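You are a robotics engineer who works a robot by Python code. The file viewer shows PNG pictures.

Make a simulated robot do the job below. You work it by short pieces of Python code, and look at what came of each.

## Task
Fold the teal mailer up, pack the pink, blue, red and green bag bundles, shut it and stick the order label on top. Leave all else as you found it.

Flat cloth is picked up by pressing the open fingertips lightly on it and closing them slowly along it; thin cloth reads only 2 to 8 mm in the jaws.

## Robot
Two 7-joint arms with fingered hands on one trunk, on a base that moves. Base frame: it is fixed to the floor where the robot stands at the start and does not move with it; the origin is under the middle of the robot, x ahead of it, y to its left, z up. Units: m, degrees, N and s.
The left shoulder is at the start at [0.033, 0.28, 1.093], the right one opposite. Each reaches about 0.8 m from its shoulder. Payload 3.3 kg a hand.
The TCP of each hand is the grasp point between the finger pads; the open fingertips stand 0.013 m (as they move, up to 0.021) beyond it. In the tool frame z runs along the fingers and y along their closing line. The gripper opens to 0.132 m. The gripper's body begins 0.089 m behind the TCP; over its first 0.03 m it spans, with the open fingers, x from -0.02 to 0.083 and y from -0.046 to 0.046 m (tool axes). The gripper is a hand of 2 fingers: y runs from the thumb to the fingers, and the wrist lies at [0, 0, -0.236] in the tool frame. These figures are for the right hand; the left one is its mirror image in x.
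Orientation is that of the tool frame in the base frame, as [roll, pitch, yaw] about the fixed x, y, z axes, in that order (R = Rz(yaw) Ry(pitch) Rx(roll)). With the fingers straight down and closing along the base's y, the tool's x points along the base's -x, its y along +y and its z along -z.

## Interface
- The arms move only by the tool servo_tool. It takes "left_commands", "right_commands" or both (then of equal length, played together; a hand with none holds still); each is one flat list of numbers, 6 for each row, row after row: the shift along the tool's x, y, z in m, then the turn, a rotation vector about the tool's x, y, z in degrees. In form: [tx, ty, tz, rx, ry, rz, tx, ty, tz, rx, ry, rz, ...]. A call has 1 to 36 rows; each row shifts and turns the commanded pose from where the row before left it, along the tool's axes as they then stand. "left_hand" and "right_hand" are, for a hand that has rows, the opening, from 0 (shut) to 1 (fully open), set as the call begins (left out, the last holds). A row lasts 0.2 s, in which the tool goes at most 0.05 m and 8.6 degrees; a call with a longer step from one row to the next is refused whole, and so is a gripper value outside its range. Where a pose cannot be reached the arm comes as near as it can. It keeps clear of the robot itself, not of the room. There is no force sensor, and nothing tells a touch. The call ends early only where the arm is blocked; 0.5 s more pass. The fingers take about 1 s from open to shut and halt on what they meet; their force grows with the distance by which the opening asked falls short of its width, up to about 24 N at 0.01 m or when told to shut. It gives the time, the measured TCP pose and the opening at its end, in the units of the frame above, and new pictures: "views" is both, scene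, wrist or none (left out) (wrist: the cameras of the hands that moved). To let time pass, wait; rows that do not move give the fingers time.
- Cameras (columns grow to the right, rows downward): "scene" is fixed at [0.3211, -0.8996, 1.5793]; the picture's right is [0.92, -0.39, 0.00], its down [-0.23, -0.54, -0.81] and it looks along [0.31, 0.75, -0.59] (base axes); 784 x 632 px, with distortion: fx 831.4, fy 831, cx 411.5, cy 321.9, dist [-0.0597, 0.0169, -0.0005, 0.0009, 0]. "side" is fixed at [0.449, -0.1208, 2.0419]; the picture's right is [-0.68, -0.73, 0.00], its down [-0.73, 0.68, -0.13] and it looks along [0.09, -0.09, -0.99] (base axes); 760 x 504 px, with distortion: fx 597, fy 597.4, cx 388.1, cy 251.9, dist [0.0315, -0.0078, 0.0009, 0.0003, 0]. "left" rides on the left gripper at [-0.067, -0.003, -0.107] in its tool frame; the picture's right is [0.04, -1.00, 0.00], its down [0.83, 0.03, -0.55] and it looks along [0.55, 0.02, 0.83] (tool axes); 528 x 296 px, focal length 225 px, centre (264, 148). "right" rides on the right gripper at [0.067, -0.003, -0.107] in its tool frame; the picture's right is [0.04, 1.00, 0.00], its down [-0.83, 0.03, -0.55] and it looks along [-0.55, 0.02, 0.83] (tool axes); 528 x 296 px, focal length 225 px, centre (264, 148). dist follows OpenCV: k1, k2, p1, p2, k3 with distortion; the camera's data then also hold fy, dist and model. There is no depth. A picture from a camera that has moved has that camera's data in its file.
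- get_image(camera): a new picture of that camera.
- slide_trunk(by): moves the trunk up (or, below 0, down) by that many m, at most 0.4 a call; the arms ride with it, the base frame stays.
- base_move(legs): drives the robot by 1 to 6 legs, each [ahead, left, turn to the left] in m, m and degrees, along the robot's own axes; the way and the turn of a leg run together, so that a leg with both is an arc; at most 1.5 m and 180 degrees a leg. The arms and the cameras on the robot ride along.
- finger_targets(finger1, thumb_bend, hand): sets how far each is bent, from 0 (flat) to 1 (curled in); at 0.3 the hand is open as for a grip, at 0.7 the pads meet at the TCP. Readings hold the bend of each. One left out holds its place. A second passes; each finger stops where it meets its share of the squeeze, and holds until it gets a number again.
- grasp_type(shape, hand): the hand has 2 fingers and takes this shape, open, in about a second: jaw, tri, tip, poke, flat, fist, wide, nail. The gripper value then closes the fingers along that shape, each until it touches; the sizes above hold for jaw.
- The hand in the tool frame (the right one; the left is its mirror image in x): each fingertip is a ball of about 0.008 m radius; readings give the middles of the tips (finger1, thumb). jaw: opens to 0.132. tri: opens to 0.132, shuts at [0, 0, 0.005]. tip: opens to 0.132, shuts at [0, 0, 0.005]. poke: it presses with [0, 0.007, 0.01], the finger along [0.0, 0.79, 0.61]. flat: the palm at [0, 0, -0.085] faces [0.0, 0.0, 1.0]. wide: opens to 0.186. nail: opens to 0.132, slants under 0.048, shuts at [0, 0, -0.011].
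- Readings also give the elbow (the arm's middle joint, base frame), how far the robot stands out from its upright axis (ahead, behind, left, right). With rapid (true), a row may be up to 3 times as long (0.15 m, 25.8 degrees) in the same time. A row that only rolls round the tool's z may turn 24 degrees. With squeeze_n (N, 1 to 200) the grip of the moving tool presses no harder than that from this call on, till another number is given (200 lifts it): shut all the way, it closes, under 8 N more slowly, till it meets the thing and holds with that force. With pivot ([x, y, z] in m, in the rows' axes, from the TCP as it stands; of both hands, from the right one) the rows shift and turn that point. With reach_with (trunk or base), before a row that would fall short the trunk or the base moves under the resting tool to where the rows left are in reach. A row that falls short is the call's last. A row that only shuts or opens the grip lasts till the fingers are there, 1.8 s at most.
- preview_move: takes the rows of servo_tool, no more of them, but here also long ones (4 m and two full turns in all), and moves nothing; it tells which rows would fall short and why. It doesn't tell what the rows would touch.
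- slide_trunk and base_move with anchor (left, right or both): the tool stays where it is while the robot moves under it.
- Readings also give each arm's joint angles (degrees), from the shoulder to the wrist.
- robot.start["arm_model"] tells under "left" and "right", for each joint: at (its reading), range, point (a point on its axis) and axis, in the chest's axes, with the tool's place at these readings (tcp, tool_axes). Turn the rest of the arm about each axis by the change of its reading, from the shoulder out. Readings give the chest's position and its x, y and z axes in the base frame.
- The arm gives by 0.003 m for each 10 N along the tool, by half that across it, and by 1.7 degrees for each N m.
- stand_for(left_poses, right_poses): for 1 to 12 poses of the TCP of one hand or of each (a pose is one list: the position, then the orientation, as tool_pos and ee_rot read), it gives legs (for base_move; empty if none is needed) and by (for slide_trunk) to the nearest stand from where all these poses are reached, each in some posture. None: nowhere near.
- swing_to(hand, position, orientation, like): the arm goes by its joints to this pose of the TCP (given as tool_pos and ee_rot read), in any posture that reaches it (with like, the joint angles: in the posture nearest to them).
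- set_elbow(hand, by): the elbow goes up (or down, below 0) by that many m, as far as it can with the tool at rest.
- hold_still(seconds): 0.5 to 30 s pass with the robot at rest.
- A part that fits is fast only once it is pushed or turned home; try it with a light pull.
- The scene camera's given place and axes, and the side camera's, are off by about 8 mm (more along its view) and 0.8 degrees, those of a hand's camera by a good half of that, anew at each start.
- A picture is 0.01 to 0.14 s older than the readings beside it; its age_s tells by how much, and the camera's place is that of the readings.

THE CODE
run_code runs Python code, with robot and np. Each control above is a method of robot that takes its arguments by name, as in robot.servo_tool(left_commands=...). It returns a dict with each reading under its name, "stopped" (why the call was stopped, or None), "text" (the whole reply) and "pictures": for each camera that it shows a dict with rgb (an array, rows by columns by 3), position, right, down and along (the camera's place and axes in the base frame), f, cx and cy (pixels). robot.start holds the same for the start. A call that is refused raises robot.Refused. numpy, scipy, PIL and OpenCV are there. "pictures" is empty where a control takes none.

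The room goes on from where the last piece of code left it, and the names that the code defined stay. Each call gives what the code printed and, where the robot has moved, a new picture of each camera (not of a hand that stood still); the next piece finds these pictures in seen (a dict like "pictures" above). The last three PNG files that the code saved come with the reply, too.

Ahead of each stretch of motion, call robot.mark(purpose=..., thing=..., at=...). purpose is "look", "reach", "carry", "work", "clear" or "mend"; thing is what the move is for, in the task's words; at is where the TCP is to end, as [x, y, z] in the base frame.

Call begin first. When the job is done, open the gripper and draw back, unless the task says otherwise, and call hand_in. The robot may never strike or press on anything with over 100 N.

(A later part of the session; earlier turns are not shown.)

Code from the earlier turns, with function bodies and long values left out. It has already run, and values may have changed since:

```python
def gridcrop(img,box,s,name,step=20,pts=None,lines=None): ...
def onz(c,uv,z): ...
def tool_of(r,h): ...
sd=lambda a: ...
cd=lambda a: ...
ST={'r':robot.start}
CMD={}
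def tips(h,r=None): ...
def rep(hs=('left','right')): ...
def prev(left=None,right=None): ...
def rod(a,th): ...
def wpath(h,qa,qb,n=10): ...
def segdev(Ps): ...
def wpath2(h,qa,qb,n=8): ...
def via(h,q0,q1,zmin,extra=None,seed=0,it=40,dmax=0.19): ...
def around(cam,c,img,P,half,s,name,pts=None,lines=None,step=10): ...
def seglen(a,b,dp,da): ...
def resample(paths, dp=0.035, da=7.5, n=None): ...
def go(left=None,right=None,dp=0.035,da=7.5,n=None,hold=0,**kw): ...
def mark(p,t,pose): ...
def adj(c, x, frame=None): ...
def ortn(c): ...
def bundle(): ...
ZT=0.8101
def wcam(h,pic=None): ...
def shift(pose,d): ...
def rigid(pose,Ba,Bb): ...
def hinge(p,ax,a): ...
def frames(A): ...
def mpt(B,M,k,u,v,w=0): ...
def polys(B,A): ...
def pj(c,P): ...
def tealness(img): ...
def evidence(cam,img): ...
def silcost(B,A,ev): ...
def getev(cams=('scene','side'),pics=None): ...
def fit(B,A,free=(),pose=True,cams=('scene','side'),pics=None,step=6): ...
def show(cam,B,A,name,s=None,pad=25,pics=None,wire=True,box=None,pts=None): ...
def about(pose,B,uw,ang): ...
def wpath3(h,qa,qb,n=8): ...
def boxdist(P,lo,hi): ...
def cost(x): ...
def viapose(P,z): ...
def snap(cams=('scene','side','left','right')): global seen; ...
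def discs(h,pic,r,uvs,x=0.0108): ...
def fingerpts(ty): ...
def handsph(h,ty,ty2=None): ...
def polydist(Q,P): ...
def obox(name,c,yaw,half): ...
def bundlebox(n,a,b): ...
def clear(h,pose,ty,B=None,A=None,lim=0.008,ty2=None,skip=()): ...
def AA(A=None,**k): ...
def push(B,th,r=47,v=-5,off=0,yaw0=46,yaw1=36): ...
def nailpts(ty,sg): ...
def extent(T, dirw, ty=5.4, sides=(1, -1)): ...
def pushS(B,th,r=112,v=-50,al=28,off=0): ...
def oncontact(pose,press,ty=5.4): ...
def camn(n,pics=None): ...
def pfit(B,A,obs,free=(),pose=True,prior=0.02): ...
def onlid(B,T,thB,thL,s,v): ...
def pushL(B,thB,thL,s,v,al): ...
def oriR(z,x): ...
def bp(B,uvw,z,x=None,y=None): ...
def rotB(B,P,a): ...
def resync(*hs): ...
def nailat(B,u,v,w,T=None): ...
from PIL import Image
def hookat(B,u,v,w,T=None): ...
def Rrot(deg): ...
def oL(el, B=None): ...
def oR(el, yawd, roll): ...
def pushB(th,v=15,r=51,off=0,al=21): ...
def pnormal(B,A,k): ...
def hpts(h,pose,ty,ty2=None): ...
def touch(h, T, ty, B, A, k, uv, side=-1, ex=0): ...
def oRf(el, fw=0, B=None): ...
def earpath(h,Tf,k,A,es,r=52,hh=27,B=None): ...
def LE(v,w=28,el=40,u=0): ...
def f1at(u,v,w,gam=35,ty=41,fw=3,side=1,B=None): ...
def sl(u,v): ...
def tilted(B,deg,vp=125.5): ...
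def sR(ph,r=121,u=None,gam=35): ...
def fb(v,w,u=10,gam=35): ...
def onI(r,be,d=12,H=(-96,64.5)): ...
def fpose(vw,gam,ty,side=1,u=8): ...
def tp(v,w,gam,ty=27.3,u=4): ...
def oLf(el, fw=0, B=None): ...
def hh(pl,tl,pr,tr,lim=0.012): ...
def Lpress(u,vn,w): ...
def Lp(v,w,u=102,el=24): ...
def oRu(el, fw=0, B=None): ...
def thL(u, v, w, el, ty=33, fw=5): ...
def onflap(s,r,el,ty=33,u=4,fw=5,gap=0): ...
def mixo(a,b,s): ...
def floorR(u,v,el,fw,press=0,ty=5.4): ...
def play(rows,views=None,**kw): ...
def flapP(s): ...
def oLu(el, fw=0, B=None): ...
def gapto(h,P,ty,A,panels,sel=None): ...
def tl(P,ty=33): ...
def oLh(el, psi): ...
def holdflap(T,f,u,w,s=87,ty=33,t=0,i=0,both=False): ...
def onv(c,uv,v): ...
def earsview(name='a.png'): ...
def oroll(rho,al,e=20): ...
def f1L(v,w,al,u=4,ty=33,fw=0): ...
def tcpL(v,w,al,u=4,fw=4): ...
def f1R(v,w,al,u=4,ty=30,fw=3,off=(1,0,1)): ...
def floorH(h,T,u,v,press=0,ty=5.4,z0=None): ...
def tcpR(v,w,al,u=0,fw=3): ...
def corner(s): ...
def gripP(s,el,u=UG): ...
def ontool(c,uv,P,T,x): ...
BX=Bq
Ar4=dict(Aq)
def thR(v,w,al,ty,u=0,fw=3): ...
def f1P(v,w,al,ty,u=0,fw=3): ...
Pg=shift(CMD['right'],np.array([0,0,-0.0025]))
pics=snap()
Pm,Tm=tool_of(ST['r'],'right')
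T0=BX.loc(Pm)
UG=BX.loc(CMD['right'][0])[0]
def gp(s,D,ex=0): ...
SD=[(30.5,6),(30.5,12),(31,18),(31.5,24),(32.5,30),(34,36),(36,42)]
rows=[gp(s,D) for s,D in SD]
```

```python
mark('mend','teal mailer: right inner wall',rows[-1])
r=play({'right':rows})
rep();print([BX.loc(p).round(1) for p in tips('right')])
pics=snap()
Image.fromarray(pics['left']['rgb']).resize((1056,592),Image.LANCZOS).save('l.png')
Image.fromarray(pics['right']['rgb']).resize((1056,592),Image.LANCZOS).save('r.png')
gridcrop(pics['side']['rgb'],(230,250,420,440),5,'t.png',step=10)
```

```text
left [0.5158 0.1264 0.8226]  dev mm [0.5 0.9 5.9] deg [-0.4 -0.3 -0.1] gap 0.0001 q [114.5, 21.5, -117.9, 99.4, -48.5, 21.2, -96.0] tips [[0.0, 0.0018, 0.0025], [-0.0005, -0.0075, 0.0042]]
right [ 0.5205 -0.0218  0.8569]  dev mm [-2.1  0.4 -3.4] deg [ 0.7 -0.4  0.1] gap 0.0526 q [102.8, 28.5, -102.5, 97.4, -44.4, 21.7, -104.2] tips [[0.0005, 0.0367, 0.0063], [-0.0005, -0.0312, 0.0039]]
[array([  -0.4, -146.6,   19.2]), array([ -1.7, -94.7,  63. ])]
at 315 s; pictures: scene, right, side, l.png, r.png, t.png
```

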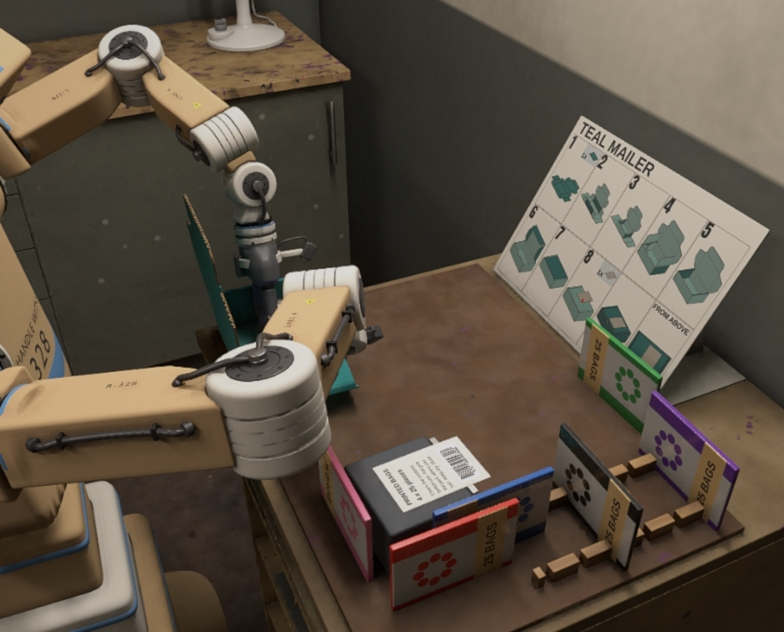

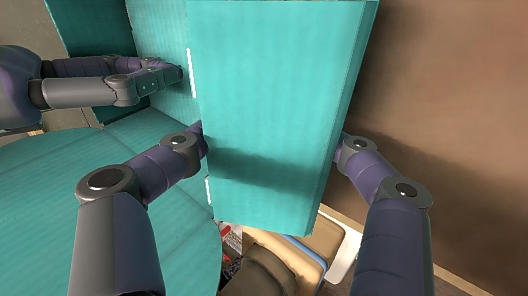

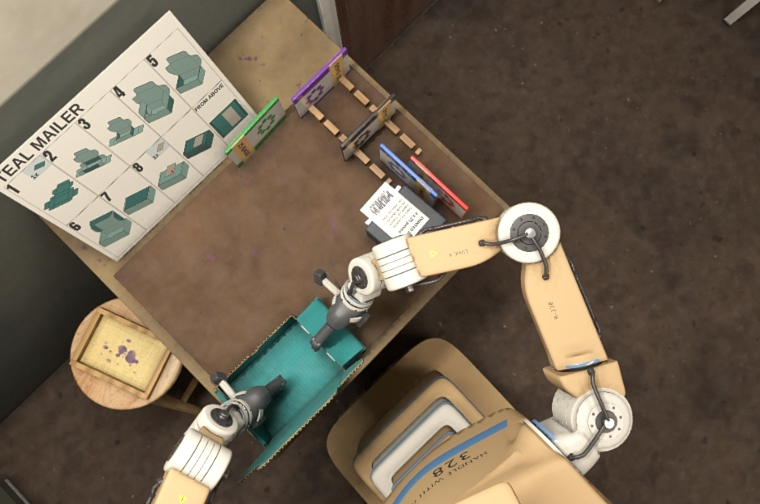

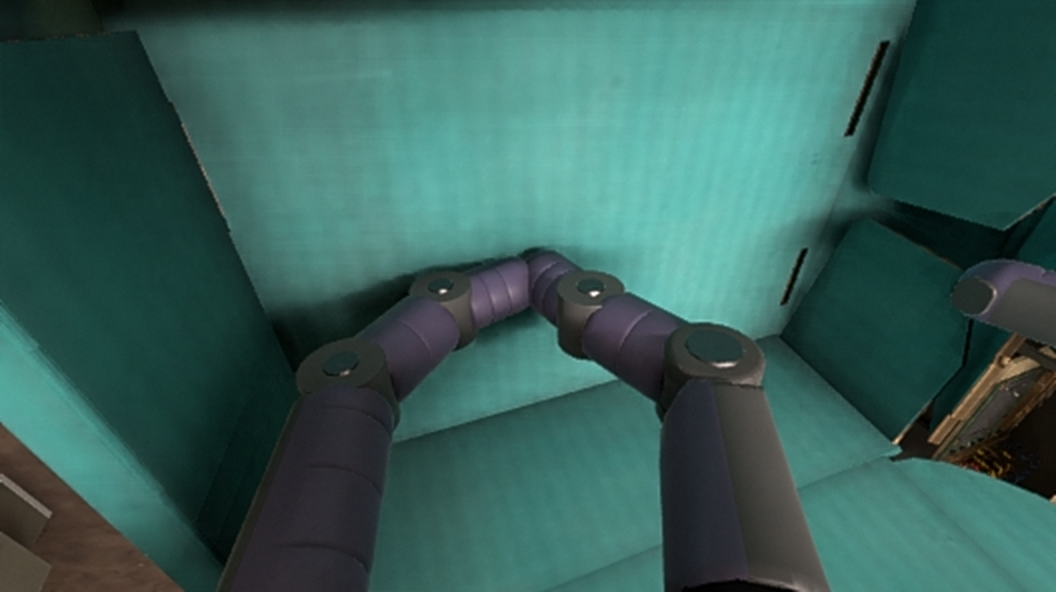

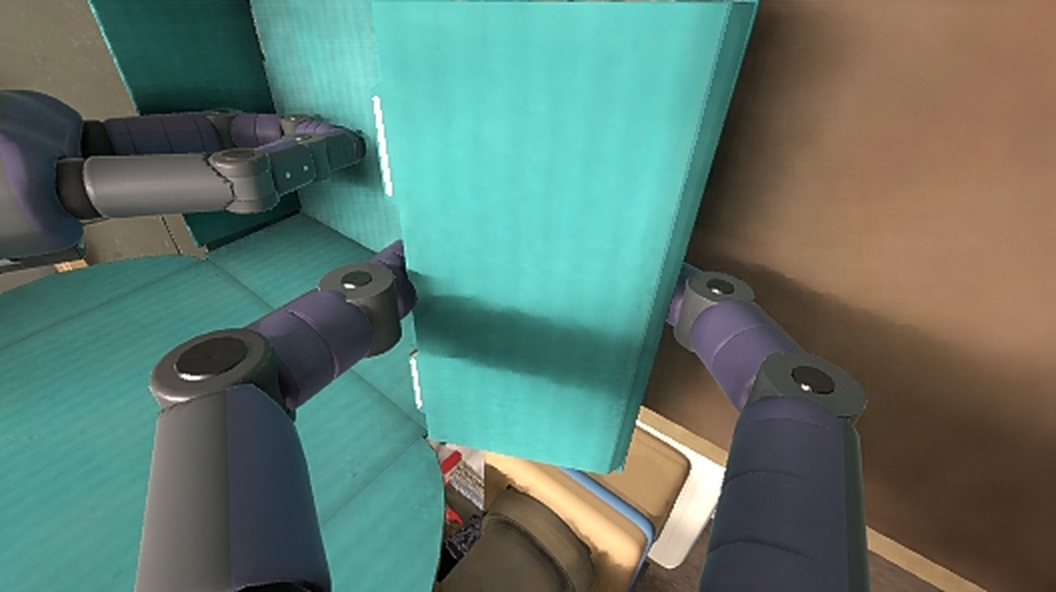

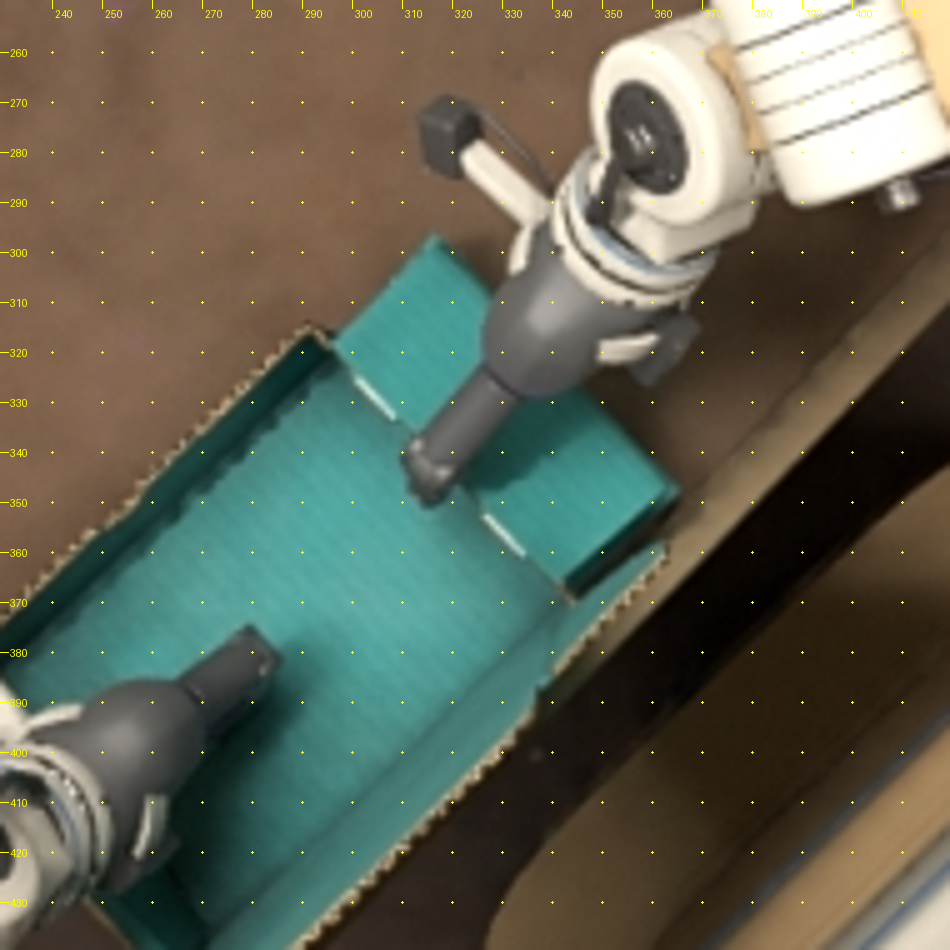

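```python
gridcrop(pics['left']['rgb'],(360,0,528,250),5,'l.png',step=10)
gridcrop(pics['right']['rgb'],(150,0,400,260),4,'r.png',step=10)
```

```text
at 315 s; pictures: l.png, r.png
```

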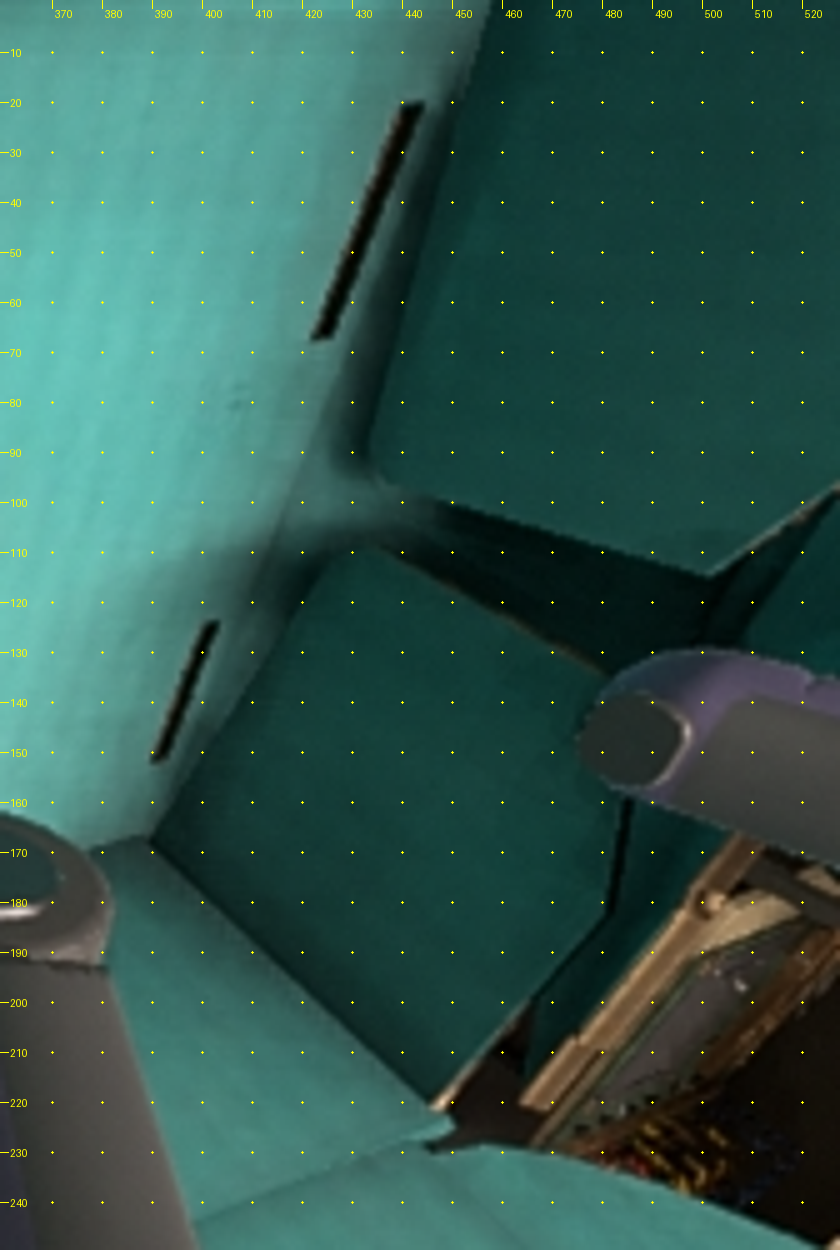

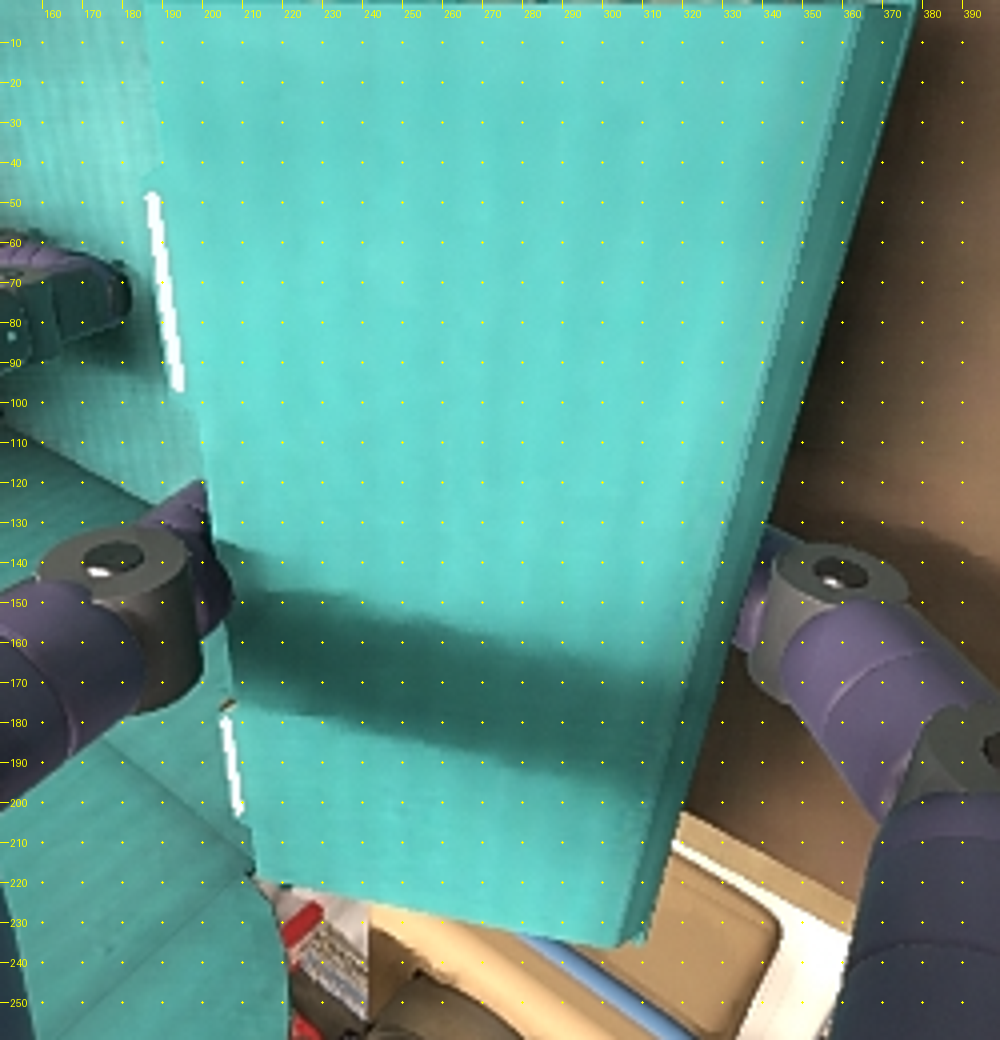

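```python
obs=[('left','eFR',114,-165.5,(501,115)),('left','eFR',76,-165.5,(436,96)),
('left','eBR',-76,-165.5,(434,108)),('left','eBR',-127.5,-140,(481,182)),('left','eBR',-130,-100.5,(446,221)),('left','base',-69,-100.5,(390,167)),
('right','iR',-64,-235,(214,218)),('side','iR',-64,-235,(342.5,368)),('side','iR',64,-235,(296,318.5)),('left','iR',-64,-235,(464,218)),
('right','tR',-67,-167,(311,233)),('right','tR',-67,-173.5,(303,236)),('side','sR',-71,-167,(365.7,347.5)),('side','sR',71,-167,(316.5,296.5)),
('side','eFR',130,-100.5,(291.5,315))]
_,Ar5=pfit(BX,AA(Ar4,eFR=85,eBR=85,sR=34,tR=80,iR=35),obs,free=('F','B','eFR','eBR','sR','tR','iR'),pose=False)
pl=polys(BX,Ar5)
for k_ in('eFR','eBR','sR','tR','iR'): print(k_,np.array([BX.loc(p) for p in pl[k_]]).round(0).tolist())
cl_=wcam('left')
for uv in ((442,20),(424,67),(402,124),(391.5,151)): print('slot',BX.loc(onz(cl_,uv,ZT)).round(1))
```

```text
box [0.5191 0.0998] 1.06 {'F': 84.2, 'B': 86.4, 'eFR': 85.1, 'eBR': 78.8, 'sR': 31.7, 'tR': 63.3, 'iR': 56.6} res [-0.1 -0.1  0.2  0.3  0.2 -0.6 -0.5 -0.9 -1.4  1.1 -3.9  0.5  3.9 -1.  -1.4 -1.1 -0.4 -0.1 -0.3  4.3 -2.2 -4.   0.5 -1.1 -0.7  1.3 -0.6  0.5 -0.2  0.3]
eFR [[69.0, -100.0, 3.0], [9.0, -105.0, 9.0], [5.0, -105.0, 13.0], [9.0, -105.0, 51.0], [36.0, -103.0, 61.0], [75.0, -100.0, 60.0]]
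eBR [[-69.0, -100.0, 3.0], [-10.0, -112.0, 6.0], [-6.0, -112.0, 10.0], [-8.0, -112.0, 48.0], [-34.0, -107.0, 60.0], [-73.0, -100.0, 60.0]]
sR [[71.0, -103.0, -0.0], [71.0, -157.0, 34.0], [-71.0, -157.0, 34.0], [-71.0, -103.0, -0.0]]
tR [[67.0, -157.0, 33.0], [67.0, -156.0, 39.0], [-67.0, -156.0, 39.0], [-67.0, -157.0, 33.0]]
iR [[67.0, -156.0, 39.0], [64.0, -102.0, 68.0], [-64.0, -102.0, 68.0], [-67.0, -156.0, 39.0]]
slot [  50.8 -100.1    0. ]
slot [  22.4 -100.     0. ]
slot [-22.6 -99.7   0. ]
slot [-49.7 -99.5   0. ]
at 315 s; pictures: none, as the robot has not moved
```

```python
SD=[(41,40,0.5),(47,37,1.2),(54,33,1.8),(61,29,2.2),(68,25,2.6),(75,21,3),(82,17,3.3),(89,13,3.6)]
rows=[gp(*a) for a in SD]
for (s,D,ex),P in zip(SD,rows):
    e=corner(s)+65.5*np.array([cd(D-8.3),sd(D-8.3)])
    f1=tl(P,34+ex)[0];gapw=-((f1[1]+103)*sd(s)+(f1[2]+0.75)*cd(s))-9.7
    print(s,D,'edge',e.round(0),[x.tolist() for x in tl(P,34+ex)],'f1gap %.1f'%gapw,clear('right',P,34,BX,AA(Ar5,eFR=90,eBR=90),lim=0.004,skip=('sR','tR','iR')),hh(tool_of(ST['r'],'left'),5.4,P,36,0.02))
prev(right=rows);
```

```text
41 40 edge [-97.  76.] [[1.0, -143.7, 29.0], [1.0, -87.6, 69.0]] f1gap -5.5 [] 
47 37 edge [-90.  78.] [[1.0, -140.9, 32.6], [1.0, -81.6, 70.4]] f1gap -4.7 [] 
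54 33 edge [-82.  79.] [[1.0, -136.9, 36.5], [1.0, -74.0, 70.7]] f1gap -4.2 [] 
61 29 edge [-74.  79.] [[1.0, -132.1, 40.1], [1.0, -66.2, 70.2]] f1gap -4.1 [] 
68 25 edge [-65.  78.] [[1.0, -126.9, 43.0], [1.0, -58.3, 68.7]] f1gap -3.9 [] 
75 21 edge [-57.  76.] [[1.0, -121.3, 45.2], [1.0, -50.4, 66.3]] f1gap -3.9 [] 
82 17 edge [-48.  73.] [[1.0, -115.4, 46.8], [1.0, -42.5, 62.9]] f1gap -4.0 [] 
89 13 edge [-40.  69.] [[1.0, -109.2, 47.5], [1.0, -34.9, 58.6]] f1gap -4.3 ['eFR/ftip 1', 'eBR/ftip 1'] 
every row is in reach
right fingertips at the last pose, as now bent (base frame): [[0.52, -0.008, 0.857], [0.519, 0.059, 0.87]]
at 315 s; pictures: scene, side
```

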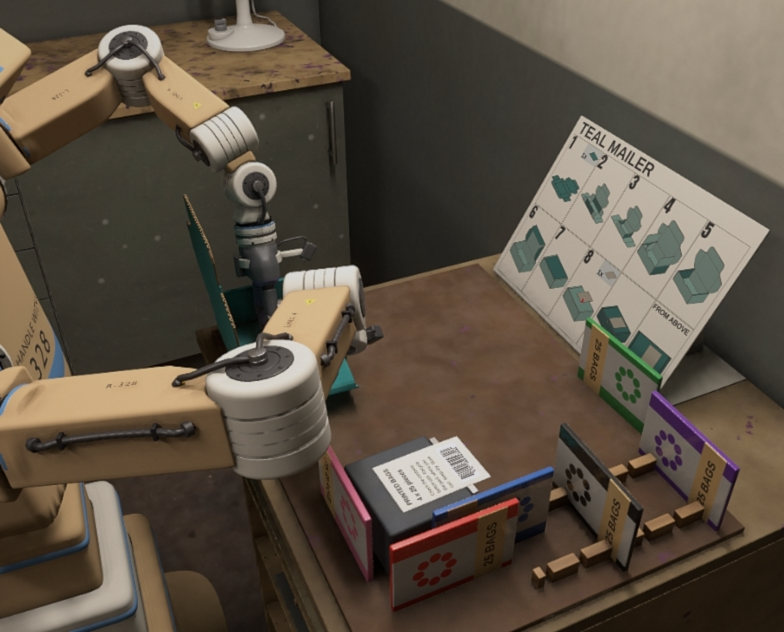

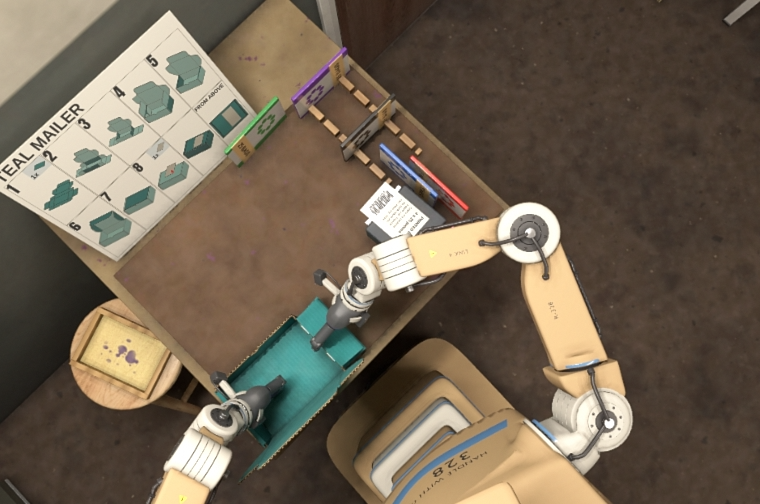

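```python
mark('work','teal mailer: right side wall',rows[-1])
r=play({'right':rows[:3]})
rep();print([BX.loc(p).round(1) for p in tips('right')])
pics=snap()
Image.fromarray(pics['left']['rgb']).resize((1056,592),Image.LANCZOS).save('l.png')
gridcrop(pics['side']['rgb'],(180,280,400,490),5,'t.png',step=10)
```

```text
left [0.5158 0.1263 0.8226]  dev mm [0.5 0.8 5.9] deg [-0.5 -0.3 -0. ] gap 0.0001 q [114.5, 21.5, -117.9, 99.4, -48.5, 21.2, -96.0] tips [[0.0, 0.0018, 0.0025], [-0.0005, -0.0075, 0.0042]]
right [ 0.5209 -0.008   0.8669]  dev mm [-1.4  0.  -1.2] deg [0.8 0.1 0.2] gap 0.0549 q [108.4, 19.1, -103.3, 92.9, -51.7, 23.2, -99.3] tips [[0.0001, 0.0405, 0.0058], [-0.0003, -0.0328, 0.0052]]
[array([  -0.3, -140.3,   31.9]), array([ -0.8, -76.7,  68.3])]
at 316 s; pictures: scene, right, side, l.png, t.png
```

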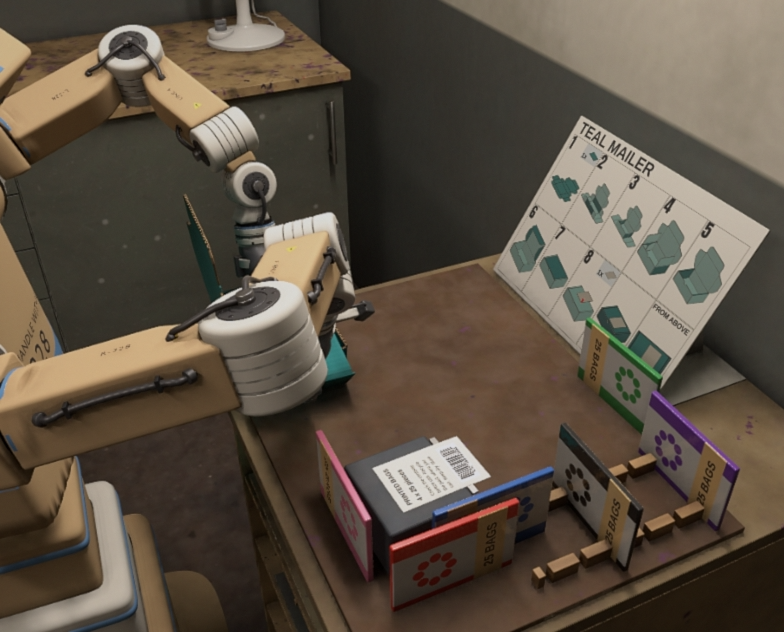

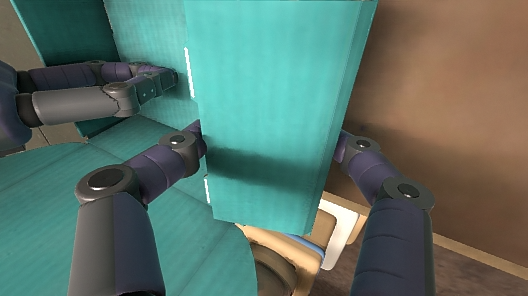

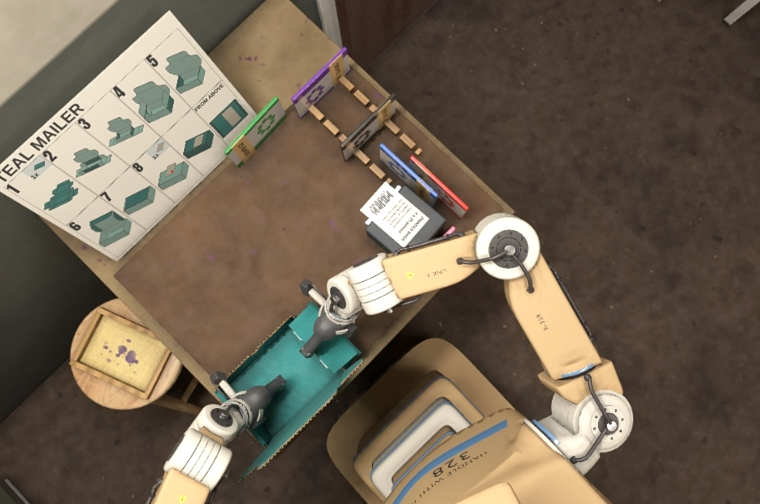

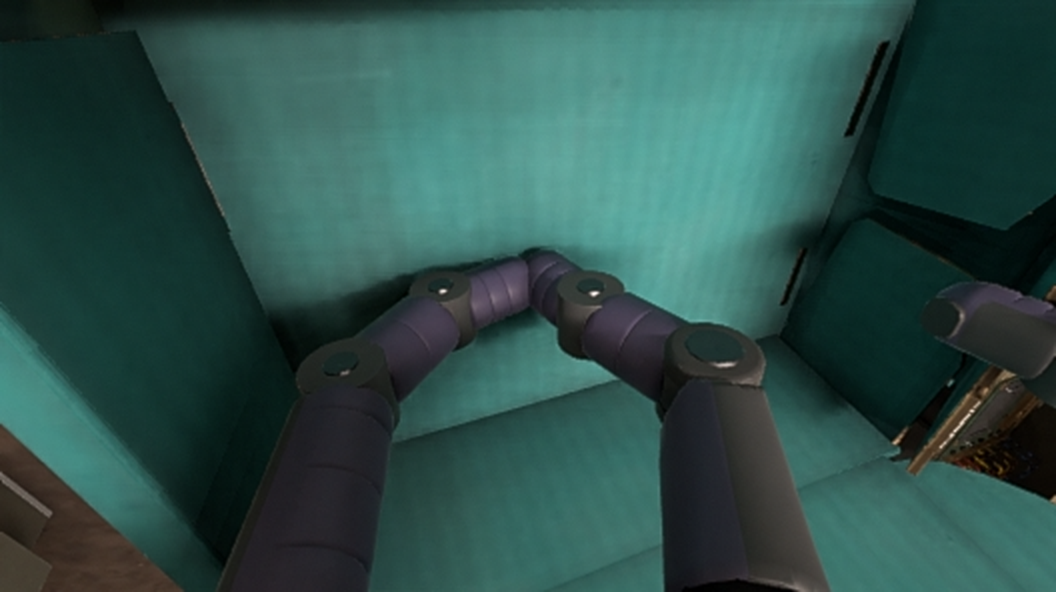

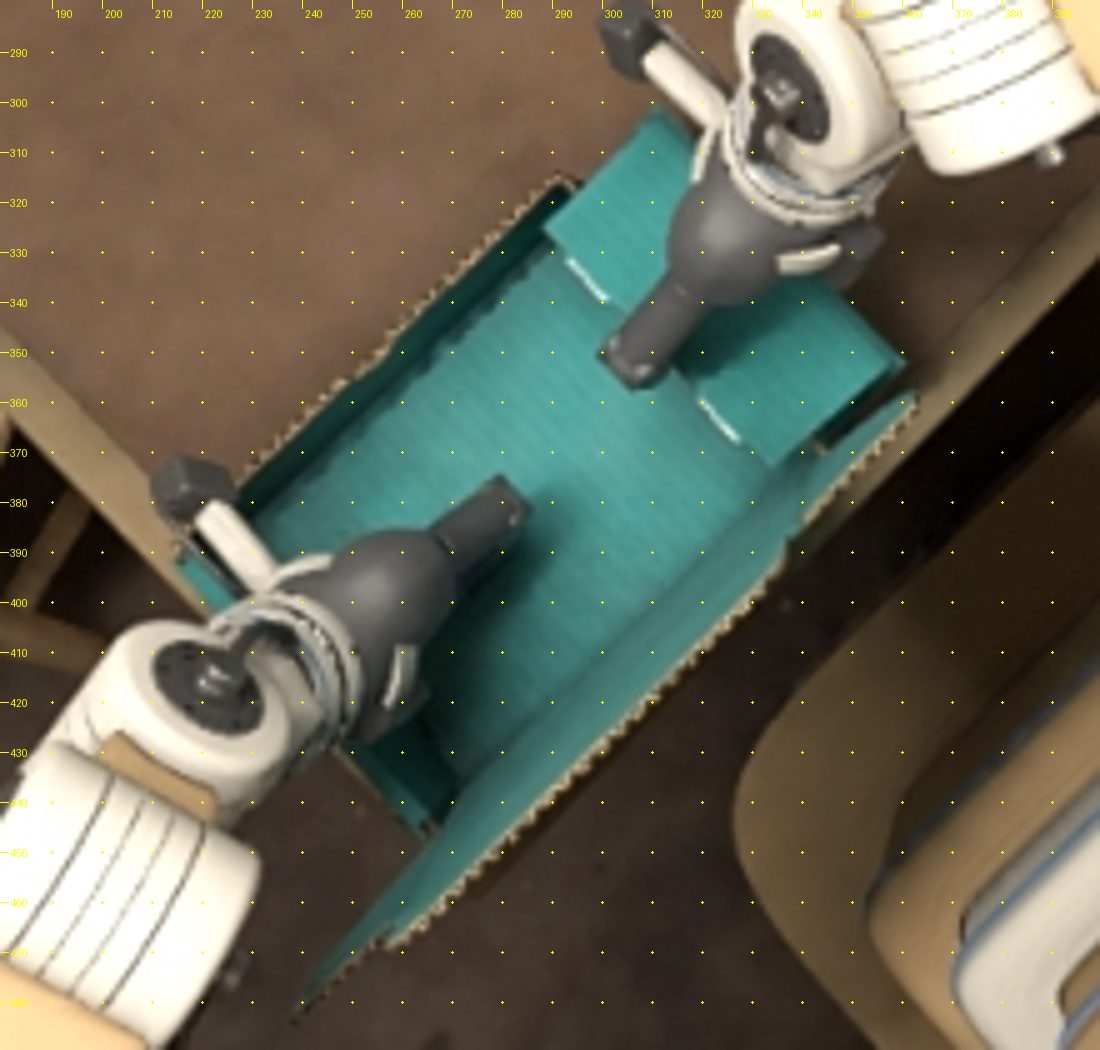

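```python
r=play({'right':rows[3:]})
rep();print([BX.loc(p).round(1) for p in tips('right')])
pics=snap()
Image.fromarray(pics['left']['rgb']).resize((1056,592),Image.LANCZOS).save('l.png')
gridcrop(pics['scene']['rgb'],(170,230,400,440),5,'s.png',step=10)
gridcrop(pics['right']['rgb'],(130,0,400,260),4,'r.png',step=10)
```

```text
left [0.5159 0.1264 0.8226]  dev mm [0.6 0.9 5.9] deg [-0.4 -0.4 -0.1] gap 0.0001 q [114.5, 21.4, -117.9, 99.3, -48.5, 21.2, -96.0] tips [[0.0, 0.0018, 0.0025], [-0.0005, -0.0075, 0.0042]]
right [0.5197 0.0265 0.8676]  dev mm [-2.  -0.6 -0.5] deg [ 0.4  0.1 -0. ] gap 0.0609 q [116.7, -8.3, -111.0, 70.4, -65.0, 34.1, -97.6] tips [[-0.0006, 0.0438, 0.0059], [0.0001, -0.0333, 0.0046]]
[array([  -1.7, -115.7,   44.9]), array([ -0.9, -39.7,  58.1])]
at 317 s; pictures: scene, right, side, l.png, s.png, r.png
```

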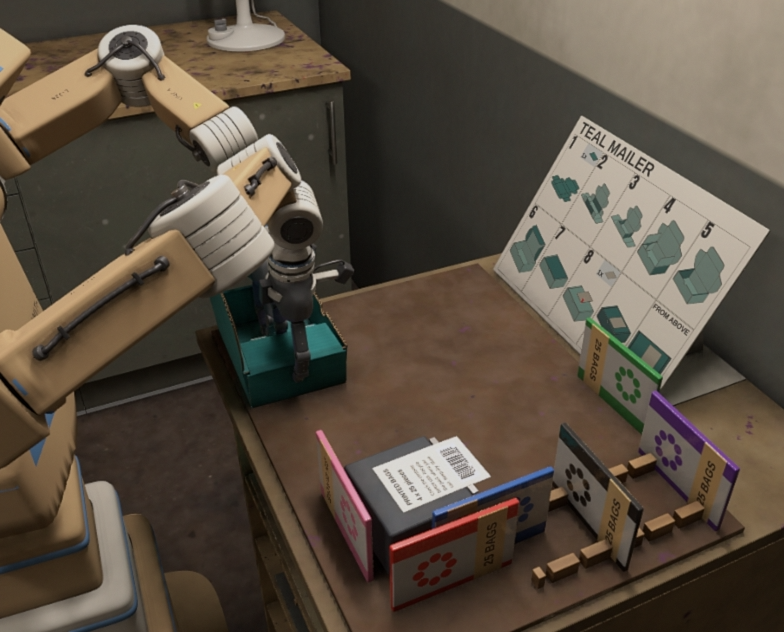

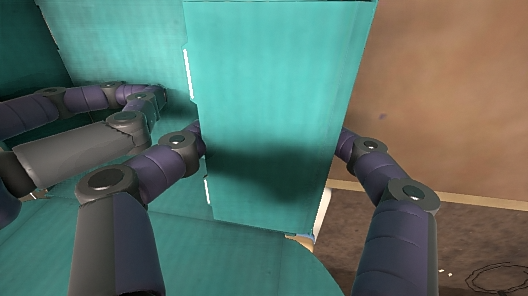

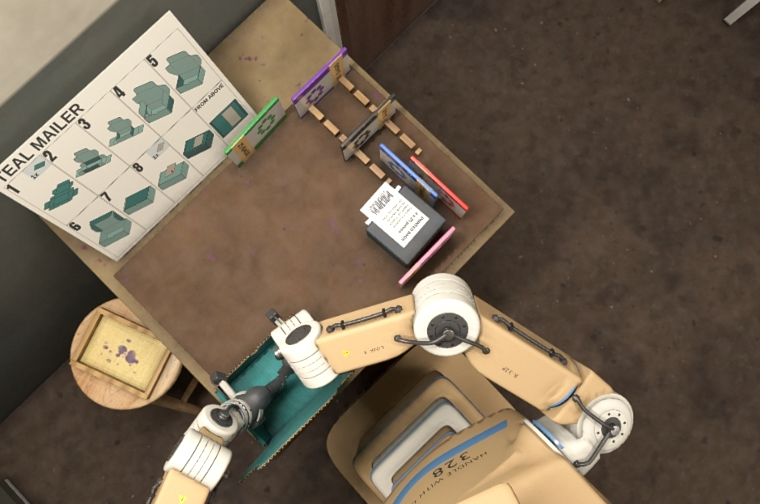

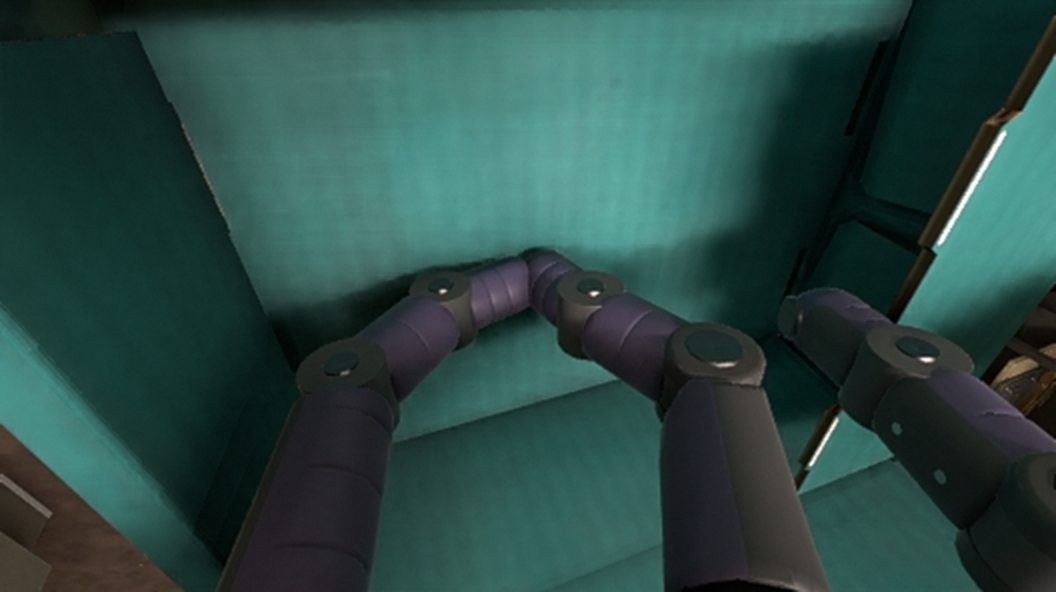

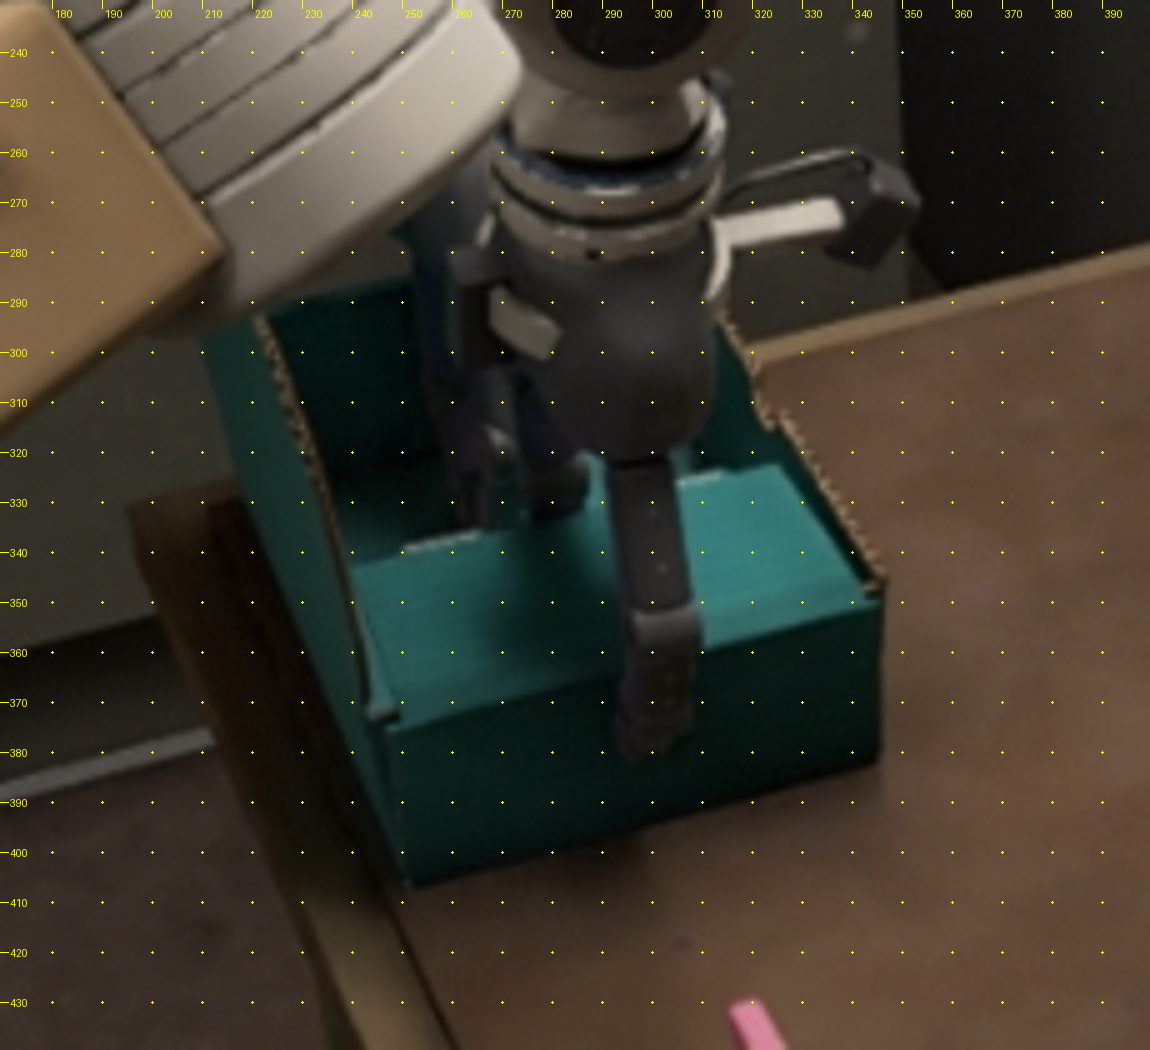

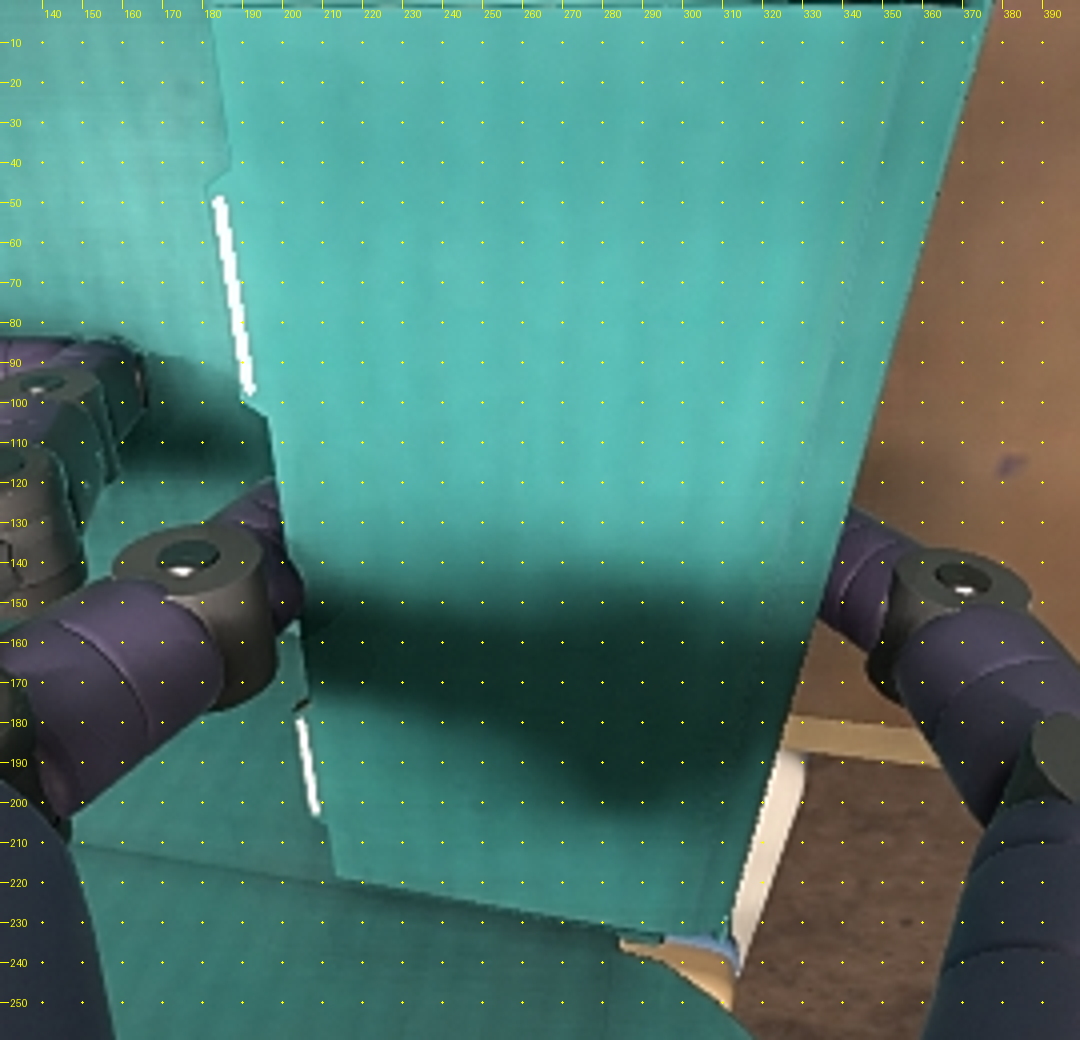

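```python
P1=f1P(-113,45,75,45)
print(tl(P1,45),hh(tool_of(ST['r'],'left'),5.4,P1,45,0.03))
mark('work','teal mailer: right inner wall',P1)
r=play({'right':[P1]},right_hand=0.55,squeeze_n=200)
rep(('right',));print([BX.loc(p).round(1) for p in tips('right')])
pics=snap()
Image.fromarray(pics['left']['rgb']).resize((1056,592),Image.LANCZOS).save('l.png')
gridcrop(pics['scene']['rgb'],(170,230,400,440),5,'s.png',step=10)
gridcrop(pics['right']['rgb'],(130,0,400,260),4,'r.png',step=10)
```

```text
[array([   1., -113.,   45.]), array([  1. , -26.1,  68.3])] tmid/ttip 14
right [0.5198 0.0292 0.8737]  dev mm [-1.9  0.2  2.1] deg [ 0.5  0.1 -0.2] gap 0.068 q [114.7, -0.9, -106.8, 77.2, -61.4, 29.7, -96.1] tips [[0.0007, 0.0492, 0.0058], [-0.0003, -0.0349, 0.0051]]
[array([  -0.4, -116.5,   44.9]), array([ -1.1, -35.6,  68. ])]
at 318 s; pictures: scene, right, side, l.png, s.png, r.png
```

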